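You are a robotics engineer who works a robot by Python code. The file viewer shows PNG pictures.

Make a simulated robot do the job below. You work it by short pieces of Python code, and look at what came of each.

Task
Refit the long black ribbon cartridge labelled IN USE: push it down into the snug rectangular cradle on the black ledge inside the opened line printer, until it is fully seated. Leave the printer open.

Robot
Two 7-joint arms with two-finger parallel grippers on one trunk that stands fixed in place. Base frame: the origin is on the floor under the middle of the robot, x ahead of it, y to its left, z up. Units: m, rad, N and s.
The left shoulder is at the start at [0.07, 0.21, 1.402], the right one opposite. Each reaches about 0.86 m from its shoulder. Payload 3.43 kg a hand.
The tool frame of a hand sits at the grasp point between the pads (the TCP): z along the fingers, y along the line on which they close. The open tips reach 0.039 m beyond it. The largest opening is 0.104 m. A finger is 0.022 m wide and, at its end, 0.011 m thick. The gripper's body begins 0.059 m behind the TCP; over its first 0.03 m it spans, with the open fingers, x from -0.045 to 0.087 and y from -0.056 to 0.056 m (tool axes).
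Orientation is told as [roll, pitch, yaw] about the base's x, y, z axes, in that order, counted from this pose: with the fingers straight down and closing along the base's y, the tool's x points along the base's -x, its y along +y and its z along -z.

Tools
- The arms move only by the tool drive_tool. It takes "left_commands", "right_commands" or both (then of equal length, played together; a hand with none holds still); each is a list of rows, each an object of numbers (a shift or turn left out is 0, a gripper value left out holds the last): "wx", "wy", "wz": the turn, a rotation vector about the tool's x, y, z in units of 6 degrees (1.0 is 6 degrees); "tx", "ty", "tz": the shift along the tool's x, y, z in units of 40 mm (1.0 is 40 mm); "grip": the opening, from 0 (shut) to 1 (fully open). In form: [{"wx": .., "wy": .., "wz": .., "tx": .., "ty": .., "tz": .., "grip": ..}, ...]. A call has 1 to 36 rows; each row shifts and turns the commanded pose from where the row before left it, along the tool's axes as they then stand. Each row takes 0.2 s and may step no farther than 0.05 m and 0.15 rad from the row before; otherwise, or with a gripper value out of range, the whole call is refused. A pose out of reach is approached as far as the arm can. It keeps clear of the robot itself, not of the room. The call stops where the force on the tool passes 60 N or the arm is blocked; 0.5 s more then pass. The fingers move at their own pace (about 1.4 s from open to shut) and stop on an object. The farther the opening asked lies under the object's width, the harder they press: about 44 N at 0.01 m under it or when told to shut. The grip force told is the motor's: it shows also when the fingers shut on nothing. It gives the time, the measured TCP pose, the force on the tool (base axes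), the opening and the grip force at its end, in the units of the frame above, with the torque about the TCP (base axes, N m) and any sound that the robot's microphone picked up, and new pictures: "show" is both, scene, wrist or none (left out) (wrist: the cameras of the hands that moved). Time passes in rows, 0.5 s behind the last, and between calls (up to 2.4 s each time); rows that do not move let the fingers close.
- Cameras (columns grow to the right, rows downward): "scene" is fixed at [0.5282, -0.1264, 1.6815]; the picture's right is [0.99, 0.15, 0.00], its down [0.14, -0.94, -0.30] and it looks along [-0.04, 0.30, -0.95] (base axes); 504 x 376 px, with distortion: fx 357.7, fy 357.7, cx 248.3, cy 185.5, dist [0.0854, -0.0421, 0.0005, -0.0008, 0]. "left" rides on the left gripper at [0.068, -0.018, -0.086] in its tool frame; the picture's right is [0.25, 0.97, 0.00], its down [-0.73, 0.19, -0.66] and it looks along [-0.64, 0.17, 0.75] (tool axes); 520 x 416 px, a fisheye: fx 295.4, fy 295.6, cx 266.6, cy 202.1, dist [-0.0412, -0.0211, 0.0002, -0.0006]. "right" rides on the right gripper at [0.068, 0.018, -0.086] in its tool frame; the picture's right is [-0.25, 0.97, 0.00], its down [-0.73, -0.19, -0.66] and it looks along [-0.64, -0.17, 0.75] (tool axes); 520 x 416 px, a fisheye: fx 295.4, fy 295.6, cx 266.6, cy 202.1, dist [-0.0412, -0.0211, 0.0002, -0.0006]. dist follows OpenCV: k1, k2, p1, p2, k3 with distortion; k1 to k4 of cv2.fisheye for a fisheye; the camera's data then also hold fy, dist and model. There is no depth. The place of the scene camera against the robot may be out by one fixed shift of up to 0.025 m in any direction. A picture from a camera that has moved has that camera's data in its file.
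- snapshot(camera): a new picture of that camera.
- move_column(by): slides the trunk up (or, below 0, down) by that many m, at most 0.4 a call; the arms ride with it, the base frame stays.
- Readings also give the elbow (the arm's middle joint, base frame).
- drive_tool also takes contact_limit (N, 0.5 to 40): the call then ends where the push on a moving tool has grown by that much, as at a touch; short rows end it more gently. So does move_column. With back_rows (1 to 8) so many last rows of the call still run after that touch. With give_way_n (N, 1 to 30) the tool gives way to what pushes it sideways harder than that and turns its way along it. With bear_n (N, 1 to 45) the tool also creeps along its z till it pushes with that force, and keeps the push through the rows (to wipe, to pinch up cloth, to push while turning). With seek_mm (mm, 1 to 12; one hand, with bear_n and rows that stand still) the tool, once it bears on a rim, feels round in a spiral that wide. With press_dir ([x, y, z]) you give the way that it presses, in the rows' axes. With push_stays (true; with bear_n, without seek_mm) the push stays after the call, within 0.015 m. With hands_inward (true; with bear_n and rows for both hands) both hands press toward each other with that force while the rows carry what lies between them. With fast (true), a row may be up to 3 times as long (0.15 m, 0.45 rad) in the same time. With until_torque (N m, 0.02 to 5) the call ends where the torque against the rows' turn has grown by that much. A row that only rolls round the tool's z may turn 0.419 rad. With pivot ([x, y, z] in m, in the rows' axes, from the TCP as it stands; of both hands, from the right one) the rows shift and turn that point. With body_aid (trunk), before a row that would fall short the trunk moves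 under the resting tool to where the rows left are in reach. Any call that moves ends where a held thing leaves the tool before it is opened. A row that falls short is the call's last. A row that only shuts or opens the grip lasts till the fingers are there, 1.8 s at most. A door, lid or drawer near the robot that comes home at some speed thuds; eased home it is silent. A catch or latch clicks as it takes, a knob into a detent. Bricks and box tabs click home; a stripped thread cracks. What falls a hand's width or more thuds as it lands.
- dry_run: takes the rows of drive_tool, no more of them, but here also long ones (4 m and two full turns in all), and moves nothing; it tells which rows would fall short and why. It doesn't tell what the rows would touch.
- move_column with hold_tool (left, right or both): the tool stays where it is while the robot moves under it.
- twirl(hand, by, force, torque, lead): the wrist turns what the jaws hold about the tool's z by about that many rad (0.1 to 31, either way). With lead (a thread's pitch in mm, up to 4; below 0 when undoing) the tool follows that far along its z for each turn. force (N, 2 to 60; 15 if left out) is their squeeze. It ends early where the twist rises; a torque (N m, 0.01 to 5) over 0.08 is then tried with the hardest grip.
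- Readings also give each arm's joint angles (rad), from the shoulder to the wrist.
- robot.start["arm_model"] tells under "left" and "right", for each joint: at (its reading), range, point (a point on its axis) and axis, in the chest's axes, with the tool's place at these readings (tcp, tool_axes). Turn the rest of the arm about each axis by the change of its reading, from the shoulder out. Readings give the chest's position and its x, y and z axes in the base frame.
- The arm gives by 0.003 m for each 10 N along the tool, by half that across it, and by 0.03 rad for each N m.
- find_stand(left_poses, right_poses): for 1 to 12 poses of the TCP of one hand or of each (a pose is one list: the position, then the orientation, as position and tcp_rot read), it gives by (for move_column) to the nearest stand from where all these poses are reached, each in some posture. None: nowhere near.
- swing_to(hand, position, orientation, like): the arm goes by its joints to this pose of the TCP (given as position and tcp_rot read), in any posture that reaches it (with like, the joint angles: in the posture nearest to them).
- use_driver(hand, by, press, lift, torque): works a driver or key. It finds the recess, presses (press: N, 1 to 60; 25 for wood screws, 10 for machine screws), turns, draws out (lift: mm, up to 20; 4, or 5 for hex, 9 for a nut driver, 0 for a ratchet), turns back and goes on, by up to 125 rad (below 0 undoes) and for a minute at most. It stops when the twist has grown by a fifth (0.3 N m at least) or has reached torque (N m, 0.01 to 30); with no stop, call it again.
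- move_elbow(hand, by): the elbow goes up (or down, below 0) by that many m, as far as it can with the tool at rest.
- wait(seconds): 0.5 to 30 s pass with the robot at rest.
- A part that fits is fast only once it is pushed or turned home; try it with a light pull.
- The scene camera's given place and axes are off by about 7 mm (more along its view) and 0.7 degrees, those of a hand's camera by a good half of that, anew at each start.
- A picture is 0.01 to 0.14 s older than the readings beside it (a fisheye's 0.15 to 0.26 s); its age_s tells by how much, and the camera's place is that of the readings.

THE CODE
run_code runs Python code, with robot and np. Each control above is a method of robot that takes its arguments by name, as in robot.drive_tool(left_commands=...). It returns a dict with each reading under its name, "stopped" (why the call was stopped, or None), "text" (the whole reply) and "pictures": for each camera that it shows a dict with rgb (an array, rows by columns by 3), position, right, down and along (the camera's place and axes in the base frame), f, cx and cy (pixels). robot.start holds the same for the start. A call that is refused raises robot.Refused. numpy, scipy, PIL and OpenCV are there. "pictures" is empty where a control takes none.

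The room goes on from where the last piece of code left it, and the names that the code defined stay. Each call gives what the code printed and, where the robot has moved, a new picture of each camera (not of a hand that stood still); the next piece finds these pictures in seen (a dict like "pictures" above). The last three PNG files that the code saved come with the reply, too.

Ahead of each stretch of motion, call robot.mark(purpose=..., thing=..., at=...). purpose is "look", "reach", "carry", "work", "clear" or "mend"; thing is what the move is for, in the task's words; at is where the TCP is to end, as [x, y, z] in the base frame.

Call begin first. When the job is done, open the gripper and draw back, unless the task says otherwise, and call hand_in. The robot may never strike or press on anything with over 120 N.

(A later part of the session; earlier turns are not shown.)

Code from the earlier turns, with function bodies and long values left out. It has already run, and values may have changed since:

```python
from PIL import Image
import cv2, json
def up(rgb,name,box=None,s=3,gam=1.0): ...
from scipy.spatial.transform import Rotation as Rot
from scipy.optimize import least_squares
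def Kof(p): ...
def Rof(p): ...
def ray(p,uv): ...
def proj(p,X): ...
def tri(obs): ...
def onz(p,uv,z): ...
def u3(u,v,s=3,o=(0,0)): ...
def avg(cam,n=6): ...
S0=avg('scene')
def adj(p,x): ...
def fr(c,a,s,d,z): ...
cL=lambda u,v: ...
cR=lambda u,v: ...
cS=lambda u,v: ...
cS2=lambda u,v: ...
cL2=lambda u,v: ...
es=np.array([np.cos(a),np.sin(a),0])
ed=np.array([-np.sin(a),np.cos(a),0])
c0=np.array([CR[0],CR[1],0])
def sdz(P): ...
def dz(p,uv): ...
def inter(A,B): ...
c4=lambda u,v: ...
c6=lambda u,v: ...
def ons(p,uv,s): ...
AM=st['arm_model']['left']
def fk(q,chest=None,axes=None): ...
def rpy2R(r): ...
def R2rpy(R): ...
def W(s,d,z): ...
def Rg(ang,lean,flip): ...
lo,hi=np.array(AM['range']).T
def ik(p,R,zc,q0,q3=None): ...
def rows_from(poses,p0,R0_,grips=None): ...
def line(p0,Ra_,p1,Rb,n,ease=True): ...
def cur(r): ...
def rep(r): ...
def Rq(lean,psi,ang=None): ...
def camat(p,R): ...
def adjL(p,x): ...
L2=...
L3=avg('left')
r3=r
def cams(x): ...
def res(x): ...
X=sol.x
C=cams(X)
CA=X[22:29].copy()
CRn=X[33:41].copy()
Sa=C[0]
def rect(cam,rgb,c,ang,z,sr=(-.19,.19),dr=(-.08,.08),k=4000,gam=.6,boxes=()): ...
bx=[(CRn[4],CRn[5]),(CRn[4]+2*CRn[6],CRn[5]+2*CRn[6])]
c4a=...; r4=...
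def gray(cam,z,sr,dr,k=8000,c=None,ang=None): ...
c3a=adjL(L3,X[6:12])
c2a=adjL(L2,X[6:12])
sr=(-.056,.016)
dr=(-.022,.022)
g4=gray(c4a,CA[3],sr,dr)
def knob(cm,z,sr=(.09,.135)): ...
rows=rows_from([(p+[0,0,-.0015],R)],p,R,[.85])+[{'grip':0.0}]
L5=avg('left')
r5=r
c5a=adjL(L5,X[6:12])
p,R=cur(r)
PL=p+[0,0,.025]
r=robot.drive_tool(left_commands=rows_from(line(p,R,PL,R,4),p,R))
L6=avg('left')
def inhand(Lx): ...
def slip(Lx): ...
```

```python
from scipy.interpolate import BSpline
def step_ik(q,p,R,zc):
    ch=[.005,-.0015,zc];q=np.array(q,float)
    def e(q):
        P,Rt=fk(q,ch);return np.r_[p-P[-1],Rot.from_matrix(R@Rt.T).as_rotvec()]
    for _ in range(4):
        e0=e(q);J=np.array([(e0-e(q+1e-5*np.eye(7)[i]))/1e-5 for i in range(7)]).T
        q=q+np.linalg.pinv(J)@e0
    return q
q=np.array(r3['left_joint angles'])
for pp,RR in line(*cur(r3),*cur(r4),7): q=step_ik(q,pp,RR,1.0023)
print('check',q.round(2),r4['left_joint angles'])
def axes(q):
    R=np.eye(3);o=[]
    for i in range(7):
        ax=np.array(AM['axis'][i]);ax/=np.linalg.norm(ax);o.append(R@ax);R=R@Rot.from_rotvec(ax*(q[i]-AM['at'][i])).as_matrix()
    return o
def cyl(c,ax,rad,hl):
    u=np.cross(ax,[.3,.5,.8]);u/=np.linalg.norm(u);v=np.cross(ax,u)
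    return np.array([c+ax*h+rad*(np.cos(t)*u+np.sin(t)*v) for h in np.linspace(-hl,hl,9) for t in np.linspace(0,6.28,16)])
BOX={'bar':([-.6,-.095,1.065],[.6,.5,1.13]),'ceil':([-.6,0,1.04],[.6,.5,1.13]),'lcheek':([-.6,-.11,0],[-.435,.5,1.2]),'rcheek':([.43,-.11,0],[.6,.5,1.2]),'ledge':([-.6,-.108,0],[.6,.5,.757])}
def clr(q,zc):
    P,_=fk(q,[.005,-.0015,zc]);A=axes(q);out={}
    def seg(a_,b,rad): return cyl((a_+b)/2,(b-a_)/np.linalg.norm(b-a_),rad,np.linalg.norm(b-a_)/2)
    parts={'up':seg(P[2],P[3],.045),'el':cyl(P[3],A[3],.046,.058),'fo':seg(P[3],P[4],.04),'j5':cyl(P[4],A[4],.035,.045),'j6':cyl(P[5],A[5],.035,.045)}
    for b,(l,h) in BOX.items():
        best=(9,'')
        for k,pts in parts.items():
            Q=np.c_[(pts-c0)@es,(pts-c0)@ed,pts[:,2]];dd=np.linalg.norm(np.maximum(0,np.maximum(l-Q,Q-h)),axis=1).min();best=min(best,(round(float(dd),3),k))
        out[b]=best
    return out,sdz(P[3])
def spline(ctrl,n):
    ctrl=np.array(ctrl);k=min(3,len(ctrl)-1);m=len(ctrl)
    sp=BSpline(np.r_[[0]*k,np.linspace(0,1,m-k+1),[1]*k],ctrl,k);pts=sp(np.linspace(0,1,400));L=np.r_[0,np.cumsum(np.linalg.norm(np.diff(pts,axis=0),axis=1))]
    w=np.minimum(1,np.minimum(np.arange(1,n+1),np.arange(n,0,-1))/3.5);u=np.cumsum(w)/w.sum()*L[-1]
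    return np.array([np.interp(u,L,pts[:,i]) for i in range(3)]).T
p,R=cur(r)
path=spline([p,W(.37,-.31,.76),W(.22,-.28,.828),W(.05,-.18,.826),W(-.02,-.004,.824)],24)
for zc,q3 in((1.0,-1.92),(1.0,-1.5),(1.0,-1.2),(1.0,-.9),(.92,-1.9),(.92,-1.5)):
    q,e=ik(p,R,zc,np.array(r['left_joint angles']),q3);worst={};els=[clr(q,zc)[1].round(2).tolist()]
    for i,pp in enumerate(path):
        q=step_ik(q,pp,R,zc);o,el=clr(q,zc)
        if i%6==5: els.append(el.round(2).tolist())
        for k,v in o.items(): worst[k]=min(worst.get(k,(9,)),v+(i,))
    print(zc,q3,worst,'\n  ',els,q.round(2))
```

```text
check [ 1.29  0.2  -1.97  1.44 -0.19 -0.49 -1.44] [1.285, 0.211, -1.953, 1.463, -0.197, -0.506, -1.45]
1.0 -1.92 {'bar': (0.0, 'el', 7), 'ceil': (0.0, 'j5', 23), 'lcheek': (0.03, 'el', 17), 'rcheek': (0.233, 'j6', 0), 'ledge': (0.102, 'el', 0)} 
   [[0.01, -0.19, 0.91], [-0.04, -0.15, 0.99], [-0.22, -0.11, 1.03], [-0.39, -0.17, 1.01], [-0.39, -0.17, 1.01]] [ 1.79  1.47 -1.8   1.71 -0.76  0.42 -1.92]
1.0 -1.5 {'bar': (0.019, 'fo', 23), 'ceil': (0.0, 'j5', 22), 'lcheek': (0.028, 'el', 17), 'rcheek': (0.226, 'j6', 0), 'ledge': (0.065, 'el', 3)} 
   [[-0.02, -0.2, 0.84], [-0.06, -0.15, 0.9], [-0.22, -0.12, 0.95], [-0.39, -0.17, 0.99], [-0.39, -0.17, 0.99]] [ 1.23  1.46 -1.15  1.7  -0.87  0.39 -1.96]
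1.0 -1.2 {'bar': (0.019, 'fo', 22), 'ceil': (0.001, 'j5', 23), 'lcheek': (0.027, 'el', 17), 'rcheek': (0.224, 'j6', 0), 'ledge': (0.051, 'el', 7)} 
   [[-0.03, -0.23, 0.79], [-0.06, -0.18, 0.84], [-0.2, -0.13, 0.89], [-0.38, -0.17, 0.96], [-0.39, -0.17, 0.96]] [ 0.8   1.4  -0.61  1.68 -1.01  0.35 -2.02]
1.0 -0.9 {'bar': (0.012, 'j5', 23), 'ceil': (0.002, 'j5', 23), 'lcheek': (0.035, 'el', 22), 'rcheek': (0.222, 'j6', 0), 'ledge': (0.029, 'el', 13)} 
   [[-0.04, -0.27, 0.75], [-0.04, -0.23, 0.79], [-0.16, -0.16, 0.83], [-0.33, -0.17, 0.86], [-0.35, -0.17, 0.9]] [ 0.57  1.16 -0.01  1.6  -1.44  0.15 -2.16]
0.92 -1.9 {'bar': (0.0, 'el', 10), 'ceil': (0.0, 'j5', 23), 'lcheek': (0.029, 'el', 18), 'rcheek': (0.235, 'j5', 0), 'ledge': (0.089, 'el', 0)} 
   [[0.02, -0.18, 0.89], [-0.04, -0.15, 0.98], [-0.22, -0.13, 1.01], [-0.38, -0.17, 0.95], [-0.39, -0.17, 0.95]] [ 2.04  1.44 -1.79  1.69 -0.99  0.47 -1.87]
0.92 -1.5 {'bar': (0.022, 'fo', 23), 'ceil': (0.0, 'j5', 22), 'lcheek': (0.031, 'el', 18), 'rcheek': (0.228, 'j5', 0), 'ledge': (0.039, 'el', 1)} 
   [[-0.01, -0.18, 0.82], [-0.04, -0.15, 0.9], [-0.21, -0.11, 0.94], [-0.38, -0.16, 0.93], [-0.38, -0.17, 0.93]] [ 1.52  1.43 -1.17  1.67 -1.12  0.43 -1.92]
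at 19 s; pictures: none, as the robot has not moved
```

```python
p,R=cur(r)
full=spline([p,W(.37,-.31,.76),W(.22,-.28,.826),W(.05,-.18,.824),W(-.02,-.004,.821)],24)
PM=full[8]
robot.mark(purpose='carry',thing='ribbon cartridge labelled IN USE',at=PM.tolist())
r=robot.move_elbow(hand='left',by=-0.08);rep(r)
p,R=cur(r)
p5,R5=cur(r5)
RP=Rot.from_euler('z',CRn[2]-CA[2]).as_matrix()@R5
path=spline([p,full[3],full[5],full[8]],10)
rows=rows_from([(pp,RP) for pp in path],p,R)
d=robot.dry_run(left_commands=rows)['text'];print(d)
print(clr(np.array(r['left_joint angles']),r['chest position'][2]))
if 'every row' in d and r['stopped'] is None and r['left_elbow'][2]<.85:
    r=robot.drive_tool(left_commands=rows);rep(r)
    print(clr(np.array(r['left_joint angles']),r['chest position'][2]))
    L7=avg('left');r7=r;S7=avg('scene');slip(L7)
```

```text
stopped None | tcp [ 0.3951 -0.3158  0.6357] rot [0.002, 0.877, 2.361] F [-0.1, -0.5, -2.4] T [0.04, 0.05, -0.01] w 0.0801 42.4
 q [1.047, 0.278, -1.463, 1.504, -0.447, -0.604, -1.756] chest [0.0054, -0.0015, 1.0023] el [-0.026 -0.206  0.831] j5 [ 0.186 -0.275  0.799] j6 [ 0.239 -0.317  0.765]
every row is in reach
({'bar': (0.192, 'el'), 'ceil': (0.222, 'el'), 'lcheek': (0.346, 'up'), 'rcheek': (0.228, 'j6'), 'ledge': (0.074, 'el')}, array([-0.0261, -0.2059,  0.8305]))
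stopped None | tcp [ 0.2575 -0.2778  0.799 ] rot [-0.002, 0.871, 2.36] F [1.2, 0.2, -2.2] T [0.05, 0.04, 0.0] w 0.0801 42.1
 q [1.306, 0.649, -1.255, 2.164, -1.042, -0.593, -1.138] chest [0.0037, -0.0008, 1.0011] el [-0.123 -0.127  0.932] j5 [ 0.064 -0.242  0.983] j6 [ 0.101 -0.28   0.929]
({'bar': (0.074, 'el'), 'ceil': (0.093, 'el'), 'lcheek': (0.261, 'el'), 'rcheek': (0.322, 'j6'), 'ledge': (0.107, 'el')}, array([-0.1215, -0.1271,  0.9318]))
 slip cc 0.998 mm(s,-d) [-0.   -0.01] [0.9999 0.0008 0.0007 0.9998]
 slip cc 0.986 mm(s,-d) [0.22 0.28] [1. 0. 0. 1.]
at 23 s; pictures: scene, left
```

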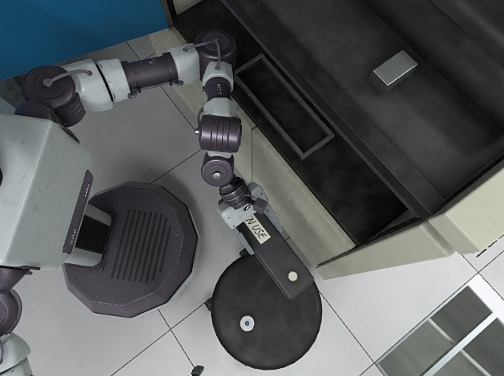

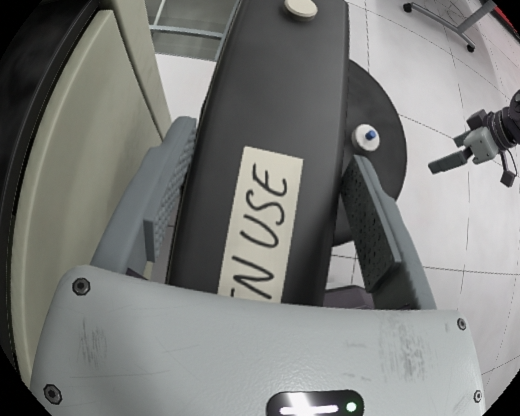

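```python
p,R=cur(r)
PH=W(-.0196,-.0039,.821)
path=spline([p,W(.18,-.255,.826),W(.04,-.165,.826),PH],16)
q=np.array(r['left_joint angles']);worst={}
for i,pp in enumerate(path):
    q=step_ik(q,pp,RP,1.001);o,el=clr(q,1.001)
    for k,v in o.items(): worst[k]=min(worst.get(k,(9,)),v+(i,))
print(worst,q.round(2),el)
rows=rows_from([(pp,RP) for pp in path],p,R)
d=robot.dry_run(left_commands=rows)['text'];print(d)
if 'every row' in d and worst['bar'][0]>.015 and worst['lcheek'][0]>.02:
    robot.mark(purpose='carry',thing='ribbon cartridge labelled IN USE',at=PH.tolist())
    r=robot.drive_tool(left_commands=rows);rep(r)
    print(clr(np.array(r['left_joint angles']),r['chest position'][2]))
    L8=avg('left');r8=r;S8=avg('scene');slip(L8)
    c8a=adjL(L8,X[6:12])
    Image.fromarray(np.vstack([rect(c8a,L8['rgb'],CRn,CRn[2],CRn[3],boxes=bx,gam=.5),rect(Sa,S8['rgb'],CRn,CRn[2],r['left_position'][2]-.02,boxes=[(.292,.078)],gam=.5)])).save('a.png')
```

```text
{'bar': (0.023, 'fo', 13), 'ceil': (0.004, 'j5', 14), 'lcheek': (0.028, 'el', 9), 'rcheek': (0.325, 'j6', 0), 'ledge': (0.108, 'el', 0)} [ 1.18  1.46 -1.11  1.7  -0.86  0.39 -1.97] [-0.3925 -0.1733  0.9878]
every row is in reach
stopped stopped in row 12 (left hand): the arm was blocked (forearm on something outside); the commanded pose is now the measured one | tcp [ 0.0508 -0.1284  0.8226] rot [-0.001, 0.866, 2.358] F [0.3, -1.0, -2.7] T [0.04, 0.01, 0.02] w 0.0801 42.0
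 q [1.127, 1.41, -1.061, 2.18, -0.799, 0.016, -1.604] chest [0.0017, -0.0026, 1.0022] el [-0.383 -0.17   0.982] j5 [-0.162 -0.132  1.003] j6 [-0.104 -0.131  0.954]
({'bar': (0.029, 'j5'), 'ceil': (0.083, 'j5'), 'lcheek': (0.029, 'el'), 'rcheek': (0.476, 'j6'), 'ledge': (0.14, 'j6')}, array([-0.3802, -0.1659,  0.9802]))
 slip cc 0.996 mm(s,-d) [ 0.02 -0.03] [0.9995 0.0016 0.0013 0.9988]
 slip cc 0.961 mm(s,-d) [0.43 0.61] [1. 0. 0. 1.]
at 26 s; hardest press of base, trunk or arm so far: 35 N; pictures: scene, left, a.png
```

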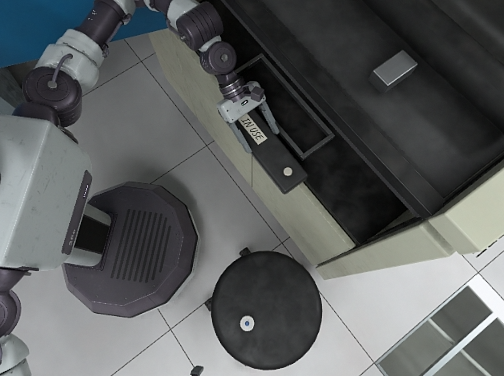

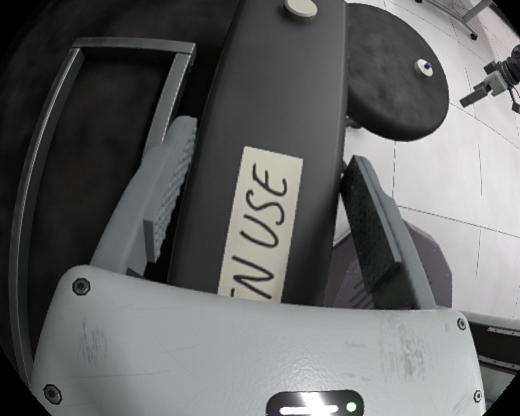

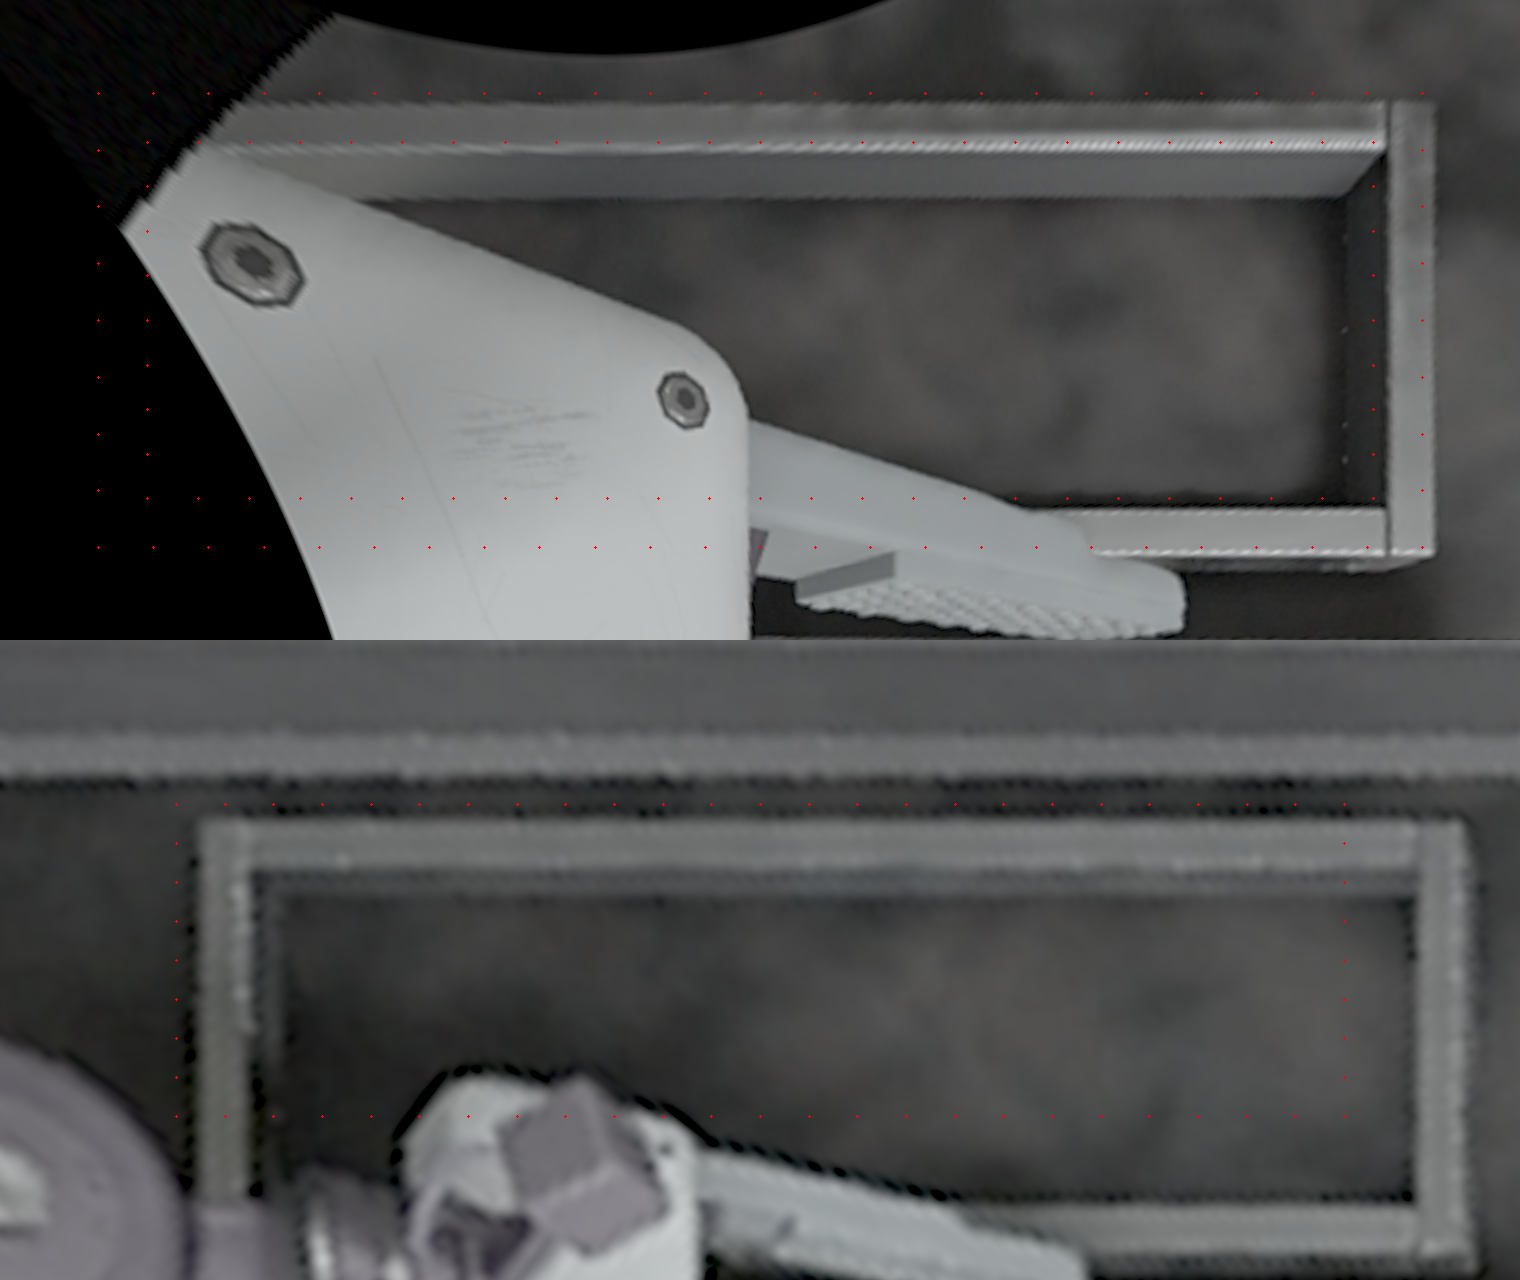

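```python
print(r['text'])
print([sdz(x).round(3).tolist() for x in path[7:13]])
for uv in[(505,85),(300,146),(0,243)]:
    print(uv,[sdz(onz(Sa,u3(*uv),z)).round(3) for z in(.70,.73,.76)])
print(sdz(tri([(Sa,u3(505,85)),(C[1],c4(903,80))])[0]))
q=np.array(r7['left_joint angles'])
for i,pp in enumerate(path):
    q=step_ik(q,pp,RP,1.001);print(i+1,sdz(pp).round(3),clr(q,1.001)[1].round(3))
im=np.vstack([S0['rgb'][:110,:240],S8['rgb'][:110,:240],np.clip(abs(S0['rgb']-S8['rgb'])[:110,:240]*4,0,255)])
up(im,'a.png',s=5,gam=.7)
```

```text
time: 26.2
left_position: [0.4841, 0.2779, 0.8226]
left_tcp_rot: [-0.001, 0.866, 2.358]
left_contact_force: [0.3, -1.0, -2.7]
left_torque: [0.04, 0.01, 0.02]
left_grip_width: 0.0801
left_finger_force: 42.0
left_joint angles: [1.127, 1.41, -1.061, 2.18, -0.799, 0.016, -1.604]
left_elbow: [0.1508, 0.5549, 0.9798]
right_position: [0.4072, -0.3965, 0.5515]
right_tcp_rot: [0.002, 0.0, 0.002]
right_contact_force: [0.4, -0.7, -0.5]
right_torque: [0.0, 0.02, -0.01]
right_grip_width: 0.1041
right_finger_force: 0.1
right_joint angles: [0.798, 1.077, -1.108, 1.674, -1.36, -0.363, 2.046]
right_elbow: [0.2169, -0.5077, 0.8741]
left joints allow a turn about the tool's z of: [1.396, -4.538]
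the left forearm leant on something, up to 40 N
trunk travel left (down, up): [-0.497, 0.443]
chest position: [0.0017, -0.0026, 1.0022]
chest axes: [[1.0, 0.0029, -0.0021], [-0.0029, 1.0, 0.003], [0.0021, -0.003, 1.0]]
hardest press of base, trunk or arm so far: 35 N
stops so far: 1
stopped in row 12 (left hand): the arm was blocked (forearm on something outside); the commanded pose is now the measured one
[[0.09, -0.172, 0.823], [0.069, -0.15, 0.823], [0.05, -0.127, 0.824], [0.032, -0.103, 0.823], [0.016, -0.077, 0.823], [0.001, -0.051, 0.822]]
(505, 85) [array([-0.448, -0.103,  0.7  ]), array([-0.423, -0.111,  0.73 ]), array([-0.398, -0.12 ,  0.76 ])]
(300, 146) [array([-0.511, -0.314,  0.7  ]), array([-0.484, -0.316,  0.73 ]), array([-0.457, -0.318,  0.76 ])]
(0, 243) [array([-0.587, -0.61 ,  0.7  ]), array([-0.557, -0.602,  0.73 ]), array([-0.528, -0.595,  0.76 ])]
[-0.4195 -0.1126  0.7356]
1 [ 0.25  -0.275  0.802] [-0.129 -0.125  0.933]
2 [ 0.234 -0.27   0.806] [-0.146 -0.122  0.937]
3 [ 0.211 -0.259  0.811] [-0.173 -0.118  0.942]
4 [ 0.185 -0.245  0.815] [-0.208 -0.117  0.946]
5 [ 0.159 -0.229  0.818] [-0.244 -0.12   0.951]
6 [ 0.135 -0.211  0.821] [-0.28  -0.126  0.956]
7 [ 0.112 -0.192  0.822] [-0.313 -0.135  0.962]
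8 [ 0.09  -0.172  0.823] [-0.342 -0.146  0.968]
9 [ 0.069 -0.15   0.823] [-0.365 -0.157  0.976]
10 [ 0.05  -0.127  0.824] [-0.382 -0.167  0.982]
11 [ 0.032 -0.103  0.823] [-0.394 -0.174  0.987]
12 [ 0.016 -0.077  0.823] [-0.4   -0.179  0.99 ]
13 [ 0.001 -0.051  0.822] [-0.401 -0.179  0.991]
14 [-0.01  -0.028  0.822] [-0.399 -0.178  0.99 ]
15 [-0.017 -0.012  0.821] [-0.395 -0.175  0.989]
16 [-0.02  -0.004  0.821] [-0.392 -0.173  0.988]
at 26 s; hardest press of base, trunk or arm so far: 35 N; pictures: a.png
```

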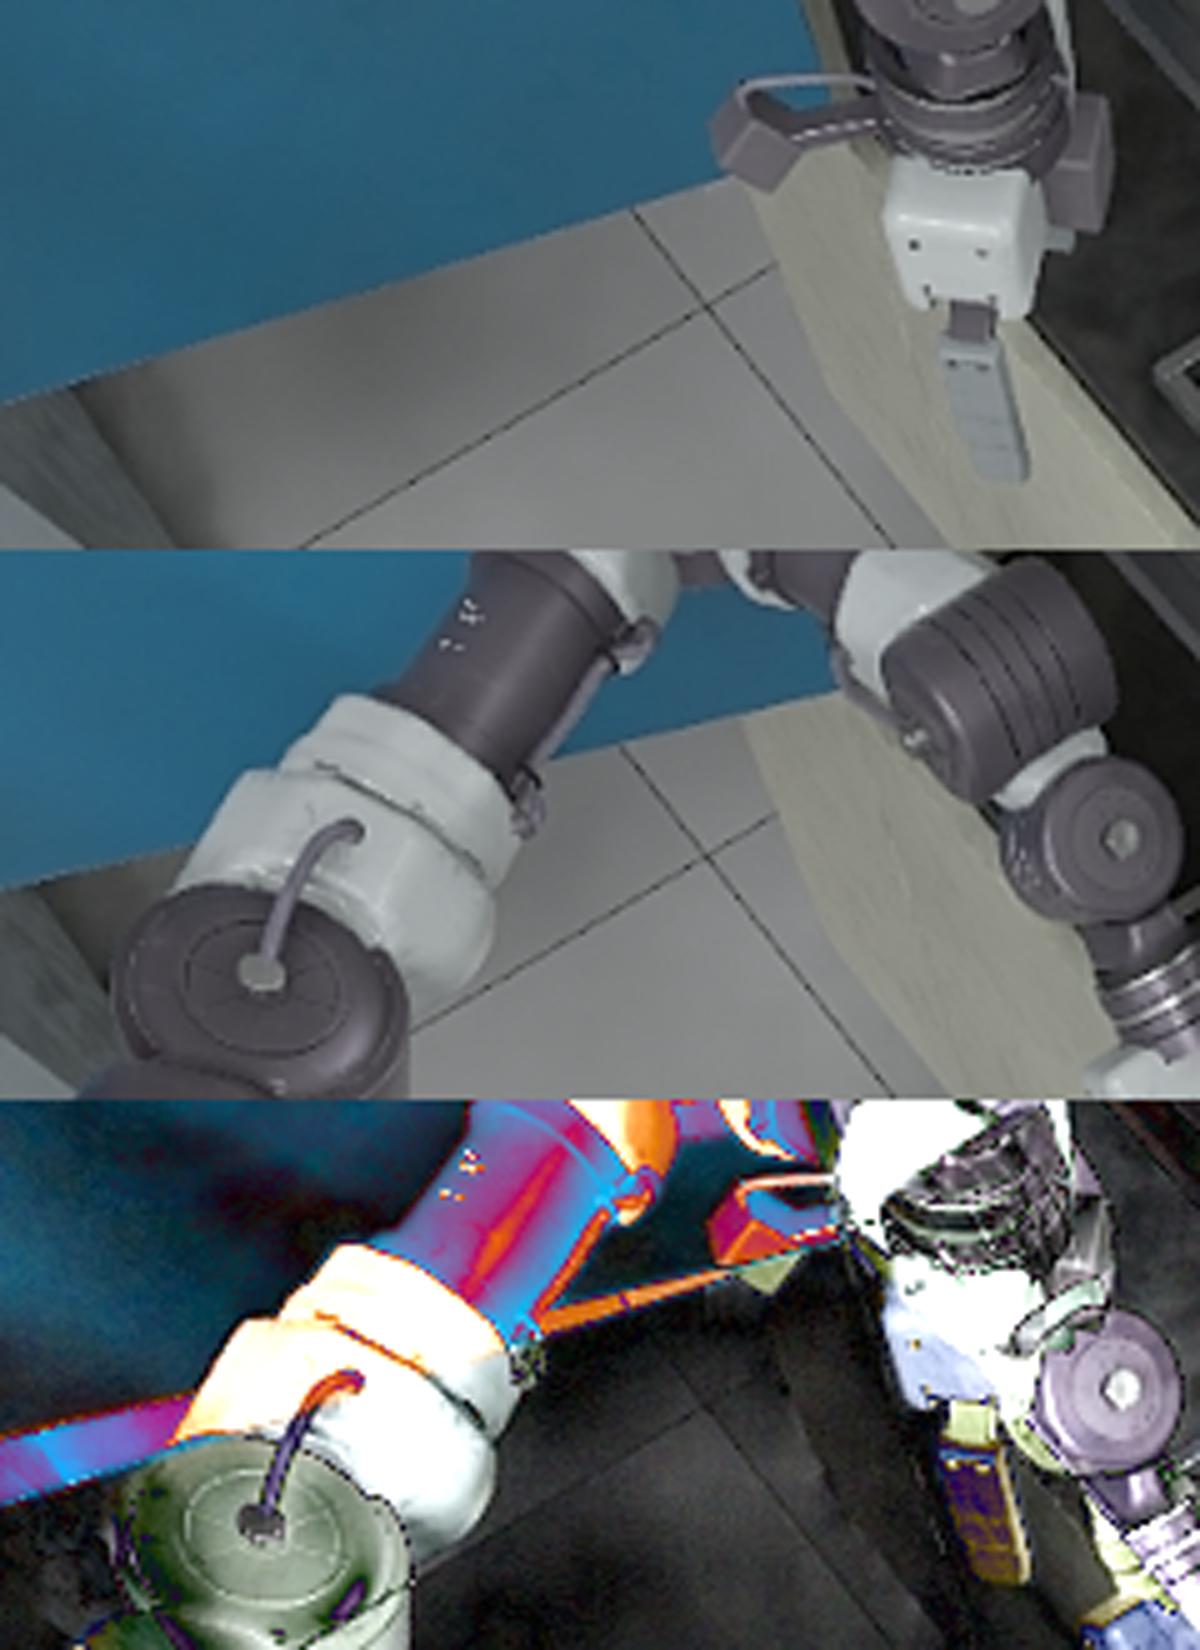

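```python
def door(Sx,cols=(2,8,14,20,26,32,120,128,136,144)):
    im=Sx['rgb'];b=im[...,2]-im[...,0];pts=[]
    for u in cols:
        col=b[:95,u];v=np.nonzero(col>35)[0]
        if len(v)==0: continue
        v=v.max();f=(col[v]-35)/(col[v]-col[v+1]);pts.append(sdz(onz(Sa,(u,v+f),.7356))[:2])
    pts=np.array(pts);k=np.polyfit(pts[:,1],pts[:,0],1);return k,np.degrees(np.arctan(k[0])),abs(np.polyval(k,pts[:,1])-pts[:,0]).max()
print(door(S0),door(S8),door(avg('scene')))
kd=door(S8)[0]
BOX['ceil']=([-.6,0,1.055],[.6,.5,1.13]);BOX['lcheek']=([-.6,-.115,0],[-.415,.5,1.2])
def clr(q,zc):
    P,_=fk(q,[.003,-.0015,zc]);A=axes(q);out={}
    def seg(a_,b,rad): return cyl((a_+b)/2,(b-a_)/np.linalg.norm(b-a_),rad,np.linalg.norm(b-a_)/2)
    parts={'up':seg(P[2],P[3],.045),'el':cyl(P[3],A[3],.046,.058),'fo':seg(P[3],P[4],.04),'j5':cyl(P[4],A[4],.035,.045),'j6':cyl(P[5],A[5],.035,.045)}
    Qs={k:np.c_[(pts-c0)@es,(pts-c0)@ed,pts[:,2]] for k,pts in parts.items()}
    for b,(l,h) in BOX.items(): out[b]=min((round(float(np.linalg.norm(np.maximum(0,np.maximum(l-Q,Q-h)),axis=1).min()),3),k) for k,Q in Qs.items())
    out['door']=min((round(float(((Q[:,0]-np.polyval(kd,Q[:,1]))/np.hypot(1,kd[0])).min()),3),k) for k,Q in Qs.items())
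    return out,sdz(P[3])
qn=np.array(r['left_joint angles']);print(clr(qn,1.002))
p,R=cur(r)
for zc in(1.0,1.06,1.12,1.18,1.24):
    for q3 in(-.6,-.3,0,.3,.6):
        q,e=ik(PH,RP,zc,qn,q3)
        if e<.002 and abs(q[2]-q3)<.05:
            o,el=clr(q,zc);print(zc,q.round(2),el.round(2),{k:v[0] for k,v in o.items() if k!='rcheek'})
```

```text
(array([ 0.2653, -0.3927]), np.float64(14.856687845194243), np.float64(0.0022742670840538715)) (array([ 0.3631, -0.381 ]), np.float64(19.956591390704133), np.float64(0.0004832371516152456)) (array([ 0.363, -0.381]), np.float64(19.95115273807302), np.float64(0.00043731280020897767))
({'bar': (0.029, 'j5'), 'ceil': (0.087, 'j5'), 'lcheek': (0.015, 'el'), 'rcheek': (0.477, 'j6'), 'ledge': (0.14, 'j6'), 'door': (0.006, 'el')}, array([-0.3816, -0.1674,  0.98  ]))
1.0 [ 0.78  1.4  -0.6   1.68 -1.01  0.34 -2.02] [-0.39 -0.17  0.96] {'bar': 0.022, 'ceil': 0.02, 'lcheek': 0.017, 'ledge': 0.136, 'door': -0.004}
1.0 [ 0.61  1.31 -0.3   1.65 -1.17  0.28 -2.08] [-0.38 -0.17  0.93] {'bar': 0.019, 'ceil': 0.021, 'lcheek': 0.014, 'ledge': 0.116, 'door': -0.001}
1.0 [ 0.56  1.14 -0.    1.6  -1.45  0.14 -2.17] [-0.35 -0.17  0.89] {'bar': 0.015, 'ceil': 0.02, 'lcheek': 0.02, 'ledge': 0.074, 'door': 0.017}
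1.06 [ 0.61  1.37 -0.6   1.65 -0.86  0.32 -2.09] [-0.39 -0.18  1.  ] {'bar': 0.019, 'ceil': 0.02, 'lcheek': 0.015, 'ledge': 0.136, 'door': 0.0}
1.06 [ 0.45  1.28 -0.3   1.62 -1.04  0.26 -2.16] [-0.38 -0.18  0.97] {'bar': 0.015, 'ceil': 0.02, 'lcheek': 0.015, 'ledge': 0.137, 'door': 0.0}
1.06 [ 0.4   1.11 -0.    1.57 -1.32  0.13 -2.27] [-0.36 -0.18  0.93] {'bar': 0.013, 'ceil': 0.018, 'lcheek': 0.024, 'ledge': 0.112, 'door': 0.015}
1.12 [ 0.49  1.3  -0.6   1.57 -0.78  0.3  -2.19] [-0.38 -0.18  1.03] {'bar': 0.007, 'ceil': 0.018, 'lcheek': 0.017, 'ledge': 0.137, 'door': 0.007}
1.12 [ 0.35  1.2  -0.3   1.54 -0.98  0.23 -2.29] [-0.37 -0.19  1.  ] {'bar': 0.011, 'ceil': 0.017, 'lcheek': 0.021, 'ledge': 0.138, 'door': 0.008}
1.12 [ 0.32  1.04 -0.    1.48 -1.25  0.09 -2.41] [-0.35 -0.19  0.96] {'bar': 0.01, 'ceil': 0.015, 'lcheek': 0.036, 'ledge': 0.139, 'door': 0.024}
1.18 [ 0.41  1.2  -0.6   1.45 -0.74  0.3  -2.32] [-0.37 -0.18  1.06] {'bar': 0.0, 'ceil': 0.014, 'lcheek': 0.022, 'ledge': 0.138, 'door': 0.02}
1.18 [ 0.31  1.09 -0.3   1.41 -0.96  0.22 -2.44] [-0.36 -0.19  1.03] {'bar': 0.008, 'ceil': 0.013, 'lcheek': 0.031, 'ledge': 0.14, 'door': 0.022}
1.18 [ 0.28  0.94 -0.    1.35 -1.22  0.06 -2.59] [-0.34 -0.21  0.99] {'bar': 0.009, 'ceil': 0.008, 'lcheek': 0.05, 'ledge': 0.143, 'door': 0.041}
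1.18 [ 0.32  0.78  0.27  1.27 -1.47 -0.15 -2.72] [-0.3  -0.21  0.96] {'bar': 0.019, 'ceil': 0.009, 'lcheek': 0.079, 'ledge': 0.145, 'door': 0.075}
1.24 [ 0.38  1.08 -0.6   1.28 -0.74  0.32 -2.48] [-0.35 -0.19  1.08] {'bar': 0.0, 'ceil': 0.01, 'lcheek': 0.037, 'ledge': 0.14, 'door': 0.039}
1.24 [ 0.31  0.98 -0.3   1.23 -0.97  0.21 -2.63] [-0.34 -0.2   1.05] {'bar': 0.002, 'ceil': 0.008, 'lcheek': 0.05, 'ledge': 0.144, 'door': 0.044}
1.24 [ 0.29  0.84 -0.    1.15 -1.21  0.03 -2.8 ] [-0.31 -0.21  1.02] {'bar': 0.009, 'ceil': 0.003, 'lcheek': 0.07, 'ledge': 0.147, 'door': 0.065}
1.24 [ 0.33  0.7   0.3   1.06 -1.42 -0.21 -2.96] [-0.28 -0.22  1.  ] {'bar': 0.024, 'ceil': 0.015, 'lcheek': 0.1, 'ledge': 0.151, 'door': 0.082}
at 26 s; hardest press of base, trunk or arm so far: 35 N; pictures: none, as the robot has not moved
```

```python
PH=W(-.0175,-.0055,.817)
for zc in(.76,.82,.88,.94):
    for q3 in(-2.3,-1.9,-1.5,-1.1,-.7,-.3):
        q,e=ik(PH,RP,zc,qn,q3)
        if e<.002 and abs(q[2]-q3)<.05:
            o,el=clr(q,zc);print(zc,q.round(2),el.round(2),{k:v for k,v in o.items() if k!='rcheek'})
for zc in(1.10,1.14,1.18,1.22):
    for q3 in(0,.1,.2,.3):
        q,e=ik(PH,RP,zc,qn,q3)
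        if e<.002 and abs(q[2]-q3)<.05:
            o,el=clr(q,zc);print(zc,q.round(2),el.round(2),sdz(fk(q,[.003,-.0015,zc])[0][4]).round(3),{k:v for k,v in o.items() if k not in('rcheek','ledge')})
```

```text
0.76 [ 2.73  1.19 -2.3   1.5  -1.08  0.73 -1.76] [-0.36 -0.19  0.89] {'bar': (0.029, 'j5'), 'ceil': (0.031, 'j5'), 'lcheek': (0.028, 'el'), 'ledge': (0.093, 'el'), 'door': (0.032, 'el')}
0.76 [ 2.47  1.22 -1.9   1.45 -1.29  0.64 -1.86] [-0.35 -0.17  0.87] {'bar': (0.027, 'j5'), 'ceil': (0.024, 'j5'), 'lcheek': (0.036, 'el'), 'ledge': (0.06, 'el'), 'door': (0.031, 'el')}
0.76 [ 2.21  1.22 -1.5   1.4  -1.47  0.54 -1.93] [-0.34 -0.16  0.85] {'bar': (0.028, 'j5'), 'ceil': (0.021, 'j5'), 'lcheek': (0.036, 'el'), 'ledge': (0.033, 'el'), 'door': (0.032, 'el')}
0.82 [ 2.65  1.29 -2.3   1.62 -1.    0.62 -1.76] [-0.38 -0.18  0.92] {'bar': (0.028, 'j5'), 'ceil': (0.025, 'j5'), 'lcheek': (0.018, 'el'), 'ledge': (0.11, 'el'), 'door': (0.017, 'el')}
0.82 [ 2.36  1.33 -1.9   1.59 -1.16  0.56 -1.83] [-0.37 -0.17  0.89] {'bar': (0.028, 'j5'), 'ceil': (0.022, 'j5'), 'lcheek': (0.021, 'el'), 'ledge': (0.082, 'el'), 'door': (0.014, 'el')}
0.82 [ 2.07  1.33 -1.5   1.56 -1.3   0.51 -1.88] [-0.36 -0.16  0.88] {'bar': (0.029, 'j5'), 'ceil': (0.021, 'j5'), 'lcheek': (0.023, 'el'), 'ledge': (0.059, 'el'), 'door': (0.013, 'el')}
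0.82 [ 1.78  1.3  -1.1   1.53 -1.44  0.43 -1.92] [-0.35 -0.15  0.86] {'bar': (0.031, 'j5'), 'ceil': (0.021, 'j5'), 'lcheek': (0.021, 'el'), 'ledge': (0.037, 'el'), 'door': (0.016, 'el')}
0.88 [ 2.53  1.38 -2.3   1.69 -0.91  0.54 -1.79] [-0.39 -0.18  0.94] {'bar': (0.029, 'j5'), 'ceil': (0.022, 'j5'), 'lcheek': (0.012, 'el'), 'ledge': (0.132, 'j6'), 'door': (0.007, 'el')}
0.88 [ 2.22  1.4  -1.9   1.67 -1.03  0.5  -1.83] [-0.39 -0.17  0.93] {'bar': (0.029, 'j5'), 'ceil': (0.021, 'j5'), 'lcheek': (0.015, 'el'), 'ledge': (0.114, 'el'), 'door': (0.004, 'el')}
0.88 [ 1.9   1.41 -1.5   1.66 -1.13  0.47 -1.87] [-0.38 -0.17  0.91] {'bar': (0.03, 'j5'), 'ceil': (0.021, 'j5'), 'lcheek': (0.016, 'el'), 'ledge': (0.095, 'el'), 'door': (0.003, 'el')}
0.88 [ 1.58  1.39 -1.1   1.64 -1.24  0.42 -1.91] [-0.37 -0.16  0.89] {'bar': (0.031, 'j5'), 'ceil': (0.021, 'j5'), 'lcheek': (0.017, 'el'), 'ledge': (0.077, 'el'), 'door': (0.003, 'el')}
0.88 [ 1.29  1.33 -0.7   1.61 -1.38  0.36 -1.95] [-0.36 -0.15  0.87] {'bar': (0.03, 'j5'), 'ceil': (0.024, 'j5'), 'lcheek': (0.014, 'el'), 'ledge': (0.053, 'el'), 'door': (0.007, 'el')}
0.94 [ 2.38  1.43 -2.3   1.73 -0.79  0.47 -1.83] [-0.39 -0.18  0.98] {'bar': (0.03, 'fo'), 'ceil': (0.021, 'j5'), 'lcheek': (0.013, 'el'), 'ledge': (0.132, 'j6'), 'door': (-0.001, 'el')}
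0.94 [ 2.05  1.45 -1.9   1.72 -0.88  0.45 -1.87] [-0.39 -0.17  0.96] {'bar': (0.029, 'fo'), 'ceil': (0.021, 'j5'), 'lcheek': (0.015, 'el'), 'ledge': (0.132, 'j6'), 'door': (0.001, 'el')}
0.94 [ 1.7   1.45 -1.5   1.71 -0.96  0.43 -1.89] [-0.39 -0.17  0.95] {'bar': (0.029, 'fo'), 'ceil': (0.021, 'j5'), 'lcheek': (0.014, 'el'), 'ledge': (0.132, 'j6'), 'door': (-0.001, 'el')}
0.94 [ 1.37  1.44 -1.1   1.7  -1.04  0.4  -1.92] [-0.39 -0.17  0.94] {'bar': (0.029, 'fo'), 'ceil': (0.022, 'j5'), 'lcheek': (0.016, 'el'), 'ledge': (0.124, 'el'), 'door': (-0.003, 'el')}
0.94 [ 1.05  1.39 -0.7   1.68 -1.15  0.36 -1.96] [-0.38 -0.17  0.92] {'bar': (0.029, 'fo'), 'ceil': (0.024, 'j5'), 'lcheek': (0.015, 'el'), 'ledge': (0.102, 'el'), 'door': (-0.002, 'el')}
0.94 [ 0.83  1.28 -0.3   1.64 -1.36  0.27 -2.03] [-0.36 -0.16  0.89] {'bar': (0.025, 'j5'), 'ceil': (0.025, 'j5'), 'lcheek': (0.013, 'el'), 'ledge': (0.067, 'el'), 'door': (0.006, 'el')}
1.1 [ 0.33  1.06 -0.    1.52 -1.26  0.1  -2.36] [-0.35 -0.19  0.94] [-0.224 -0.013  0.998] {'bar': (0.015, 'j5'), 'ceil': (0.02, 'j5'), 'lcheek': (0.033, 'el'), 'door': (0.022, 'el')}
1.1 [ 0.34  0.99  0.1   1.49 -1.37  0.03 -2.4 ] [-0.34 -0.19  0.93] [-0.227 -0.009  0.995] {'bar': (0.016, 'j5'), 'ceil': (0.017, 'j5'), 'lcheek': (0.04, 'el'), 'door': (0.033, 'el')}
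1.1 [ 0.36  0.93  0.19  1.47 -1.47 -0.04 -2.44] [-0.33 -0.19  0.92] [-0.229 -0.006  0.992] {'bar': (0.018, 'j5'), 'ceil': (0.015, 'j5'), 'lcheek': (0.049, 'el'), 'door': (0.046, 'el')}
1.14 [ 0.29  1.   -0.    1.44 -1.23  0.07 -2.47] [-0.34 -0.2   0.96] [-0.225 -0.011  0.997] {'bar': (0.014, 'j5'), 'ceil': (0.016, 'j5'), 'lcheek': (0.041, 'el'), 'door': (0.031, 'el')}
1.14 [ 0.3   0.93  0.1   1.42 -1.33  0.01 -2.52] [-0.33 -0.2   0.95] [-0.228 -0.008  0.994] {'bar': (0.016, 'j5'), 'ceil': (0.013, 'j5'), 'lcheek': (0.049, 'el'), 'door': (0.042, 'el')}
1.14 [ 0.32  0.87  0.2   1.39 -1.44 -0.07 -2.56] [-0.32 -0.21  0.94] [-0.231 -0.005  0.99 ] {'bar': (0.018, 'j5'), 'ceil': (0.011, 'j5'), 'lcheek': (0.06, 'el'), 'door': (0.056, 'el')}
1.18 [ 0.28  0.93 -0.    1.35 -1.22  0.05 -2.6 ] [-0.33 -0.21  0.98] [-0.226 -0.01   0.996] {'bar': (0.013, 'j5'), 'ceil': (0.01, 'j5'), 'lcheek': (0.052, 'el'), 'door': (0.042, 'el')}
1.18 [ 0.29  0.87  0.1   1.32 -1.31 -0.02 -2.64] [-0.32 -0.21  0.97] [-0.229 -0.007  0.993] {'bar': (0.016, 'j5'), 'ceil': (0.009, 'j5'), 'lcheek': (0.062, 'el'), 'door': (0.053, 'el')}
1.18 [ 0.3   0.81  0.2   1.29 -1.4  -0.1  -2.69] [-0.31 -0.21  0.96] [-0.232 -0.005  0.989] {'bar': (0.02, 'j5'), 'ceil': (0.011, 'j5'), 'lcheek': (0.073, 'el'), 'door': (0.067, 'el')}
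1.18 [ 0.32  0.77  0.28  1.26 -1.47 -0.17 -2.72] [-0.3  -0.22  0.95] [-0.235 -0.003  0.984] {'bar': (0.024, 'j5'), 'ceil': (0.014, 'j5'), 'lcheek': (0.082, 'el'), 'door': (0.079, 'el')}
1.22 [ 0.28  0.86 -0.    1.22 -1.21  0.03 -2.74] [-0.32 -0.21  1.01] [-0.226 -0.009  0.996] {'bar': (0.013, 'j5'), 'ceil': (0.007, 'j5'), 'lcheek': (0.065, 'el'), 'door': (0.058, 'el')}
1.22 [ 0.29  0.81  0.1   1.19 -1.29 -0.04 -2.79] [-0.31 -0.22  1.  ] [-0.23  -0.007  0.992] {'bar': (0.017, 'j5'), 'ceil': (0.008, 'j5'), 'lcheek': (0.075, 'el'), 'door': (0.068, 'el')}
1.22 [ 0.3   0.76  0.2   1.16 -1.36 -0.12 -2.84] [-0.3  -0.22  0.99] [-0.233 -0.005  0.987] {'bar': (0.021, 'j5'), 'ceil': (0.011, 'j5'), 'lcheek': (0.085, 'el'), 'door': (0.08, 'el')}
1.22 [ 0.32  0.71  0.3   1.13 -1.44 -0.21 -2.89] [-0.28 -0.22  0.98] [-0.236 -0.004  0.981] {'bar': (0.028, 'j5'), 'ceil': (0.018, 'j5'), 'lcheek': (0.097, 'el'), 'door': (0.084, 'j5')}
at 26 s; hardest press of base, trunk or arm so far: 35 N; pictures: none, as the robot has not moved
```

```python
def elbow_to(q,p,R,zc,dz_):
    z0=fk(q,[.005,-.0015,zc])[0][3][2];out=[]
    for k in range(1,9):
        def f(x):
            P,Rt=fk(x,[.005,-.0015,zc]);return np.r_[P[-1]-p,.3*Rot.from_matrix(Rt@R.T).as_rotvec(),.1*(P[3][2]-z0-dz_*k/8)]
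        q=least_squares(f,np.clip(q,lo+1e-3,hi-1e-3),bounds=(lo,hi)).x;out.append(q)
    return out
def show(tag,q,zc):
    o,el=clr(q,zc);print(tag,q.round(2),el.round(2),{k:v[0] for k,v in o.items() if k!='rcheek'})
p,R=cur(r)
for back,de,up_ in((.025,-.10,.17),(.025,-.13,.17)):
    print('---',back,de,up_)
    pb=p+back*es;q=step_ik(qn,pb,RP,1.002);show('back',q,1.002)
    qs=elbow_to(q,pb,RP,1.002,de)
    for x in qs[1::2]: show('elb',x,1.002)
    q=qs[-1]
    for k in range(1,9):
        zc=1.002+up_*k/8;q=step_ik(q,pb,RP,zc)
        if k%2==0: show('col',q,zc)
    for i,pp in enumerate(spline([pb,W(.03,-.05,.82),PH],8)):
        q=step_ik(q,pp,RP,zc)
        if i%2: show('go',q,zc)
    q=step_ik(q,PH-[0,0,.028],RP,zc);show('seat',q,zc)
```

```text
--- 0.025 -0.1 0.17
back [ 1.15  1.33 -1.06  2.15 -0.83 -0.03 -1.58] [-0.36 -0.15  0.97] {'bar': 0.032, 'ceil': 0.085, 'lcheek': 0.017, 'ledge': 0.139, 'door': 0.022}
elb [ 0.91  1.28 -0.74  2.15 -0.95 -0.05 -1.59] [-0.35 -0.16  0.95] {'bar': 0.032, 'ceil': 0.083, 'lcheek': 0.017, 'ledge': 0.124, 'door': 0.02}
elb [ 0.76  1.21 -0.51  2.14 -1.07 -0.06 -1.61] [-0.34 -0.16  0.92] {'bar': 0.033, 'ceil': 0.082, 'lcheek': 0.02, 'ledge': 0.098, 'door': 0.024}
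elb [ 0.67  1.13 -0.33  2.14 -1.19 -0.08 -1.62] [-0.33 -0.16  0.9 ] {'bar': 0.033, 'ceil': 0.081, 'lcheek': 0.026, 'ledge': 0.074, 'door': 0.031}
elb [ 0.62  1.04 -0.18  2.13 -1.33 -0.1  -1.63] [-0.32 -0.16  0.87] {'bar': 0.034, 'ceil': 0.079, 'lcheek': 0.038, 'ledge': 0.053, 'door': 0.044}
col [ 0.48  1.02 -0.17  2.1  -1.24 -0.15 -1.76] [-0.33 -0.18  0.89] {'bar': 0.037, 'ceil': 0.075, 'lcheek': 0.04, 'ledge': 0.078, 'door': 0.042}
col [ 0.36  0.98 -0.16  2.05 -1.16 -0.19 -1.89] [-0.33 -0.19  0.91] {'bar': 0.038, 'ceil': 0.076, 'lcheek': 0.045, 'ledge': 0.105, 'door': 0.042}
col [ 0.26  0.94 -0.17  1.98 -1.08 -0.22 -2.03] [-0.33 -0.21  0.93] {'bar': 0.038, 'ceil': 0.08, 'lcheek': 0.054, 'ledge': 0.134, 'door': 0.045}
col [ 0.19  0.89 -0.19  1.89 -1.   -0.23 -2.18] [-0.33 -0.23  0.95] {'bar': 0.038, 'ceil': 0.086, 'lcheek': 0.065, 'ledge': 0.142, 'door': 0.051}
go [ 0.2   0.91 -0.17  1.83 -1.   -0.16 -2.22] [-0.34 -0.22  0.96] {'bar': 0.027, 'ceil': 0.074, 'lcheek': 0.06, 'ledge': 0.139, 'door': 0.045}
go [ 0.22  0.97 -0.15  1.67 -1.02 -0.03 -2.32] [-0.35 -0.21  0.98] {'bar': 0.016, 'ceil': 0.051, 'lcheek': 0.048, 'ledge': 0.137, 'door': 0.034}
go [ 0.26  1.02 -0.16  1.5  -1.04  0.1  -2.43] [-0.35 -0.2   1.  ] {'bar': 0.013, 'ceil': 0.027, 'lcheek': 0.04, 'ledge': 0.136, 'door': 0.028}
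go [ 0.28  1.04 -0.17  1.41 -1.06  0.16 -2.49] [-0.35 -0.2   1.  ] {'bar': 0.012, 'ceil': 0.017, 'lcheek': 0.037, 'ledge': 0.136, 'door': 0.026}
seat [ 0.28  1.01 -0.21  1.34 -1.03  0.17 -2.56] [-0.35 -0.2   0.99] {'bar': 0.038, 'ceil': 0.035, 'lcheek': 0.041, 'ledge': 0.11, 'door': 0.034}
--- 0.025 -0.13 0.17
back [ 1.15  1.33 -1.06  2.15 -0.83 -0.03 -1.58] [-0.36 -0.15  0.97] {'bar': 0.032, 'ceil': 0.085, 'lcheek': 0.017, 'ledge': 0.139, 'door': 0.022}
elb [ 0.86  1.26 -0.67  2.15 -0.98 -0.05 -1.6 ] [-0.35 -0.16  0.94] {'bar': 0.032, 'ceil': 0.083, 'lcheek': 0.018, 'ledge': 0.116, 'door': 0.021}
elb [ 0.7   1.17 -0.4   2.14 -1.14 -0.07 -1.62] [-0.34 -0.16  0.91] {'bar': 0.033, 'ceil': 0.081, 'lcheek': 0.022, 'ledge': 0.083, 'door': 0.028}
elb [ 0.62  1.05 -0.2   2.13 -1.32 -0.09 -1.63] [-0.32 -0.16  0.87] {'bar': 0.034, 'ceil': 0.079, 'lcheek': 0.037, 'ledge': 0.055, 'door': 0.043}
elb [ 0.6   0.95 -0.06  2.12 -1.47 -0.12 -1.65] [-0.3  -0.17  0.85] {'bar': 0.035, 'ceil': 0.077, 'lcheek': 0.055, 'ledge': 0.039, 'door': 0.062}
col [ 0.46  0.92 -0.04  2.09 -1.39 -0.18 -1.77] [-0.31 -0.18  0.86] {'bar': 0.037, 'ceil': 0.074, 'lcheek': 0.056, 'ledge': 0.065, 'door': 0.06}
col [ 0.34  0.87 -0.02  2.04 -1.32 -0.23 -1.91] [-0.31 -0.2   0.88] {'bar': 0.038, 'ceil': 0.075, 'lcheek': 0.063, 'ledge': 0.095, 'door': 0.061}
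col [ 0.25  0.82 -0.02  1.96 -1.24 -0.26 -2.07] [-0.32 -0.22  0.9 ] {'bar': 0.038, 'ceil': 0.081, 'lcheek': 0.074, 'ledge': 0.127, 'door': 0.065}
col [ 0.18  0.77 -0.03  1.88 -1.16 -0.28 -2.22] [-0.32 -0.24  0.93] {'bar': 0.037, 'ceil': 0.089, 'lcheek': 0.088, 'ledge': 0.143, 'door': 0.07}
go [ 0.18  0.8  -0.01  1.81 -1.16 -0.22 -2.27] [-0.32 -0.24  0.93] {'bar': 0.024, 'ceil': 0.077, 'lcheek': 0.08, 'ledge': 0.139, 'door': 0.063}
go [ 0.21  0.86  0.01  1.65 -1.17 -0.1  -2.38] [-0.33 -0.22  0.95] {'bar': 0.017, 'ceil': 0.052, 'lcheek': 0.067, 'ledge': 0.138, 'door': 0.051}
go [ 0.25  0.93  0.    1.46 -1.19  0.01 -2.5 ] [-0.34 -0.21  0.97] {'bar': 0.014, 'ceil': 0.025, 'lcheek': 0.053, 'ledge': 0.138, 'door': 0.041}
go [ 0.28  0.95 -0.01  1.37 -1.21  0.07 -2.57] [-0.34 -0.2   0.98] {'bar': 0.013, 'ceil': 0.012, 'lcheek': 0.048, 'ledge': 0.138, 'door': 0.038}
seat [ 0.27  0.92 -0.04  1.3  -1.17  0.08 -2.64] [-0.33 -0.21  0.97] {'bar': 0.04, 'ceil': 0.034, 'lcheek': 0.054, 'ledge': 0.112, 'door': 0.045}
at 26 s; hardest press of base, trunk or arm so far: 35 N; pictures: none, as the robot has not moved
```

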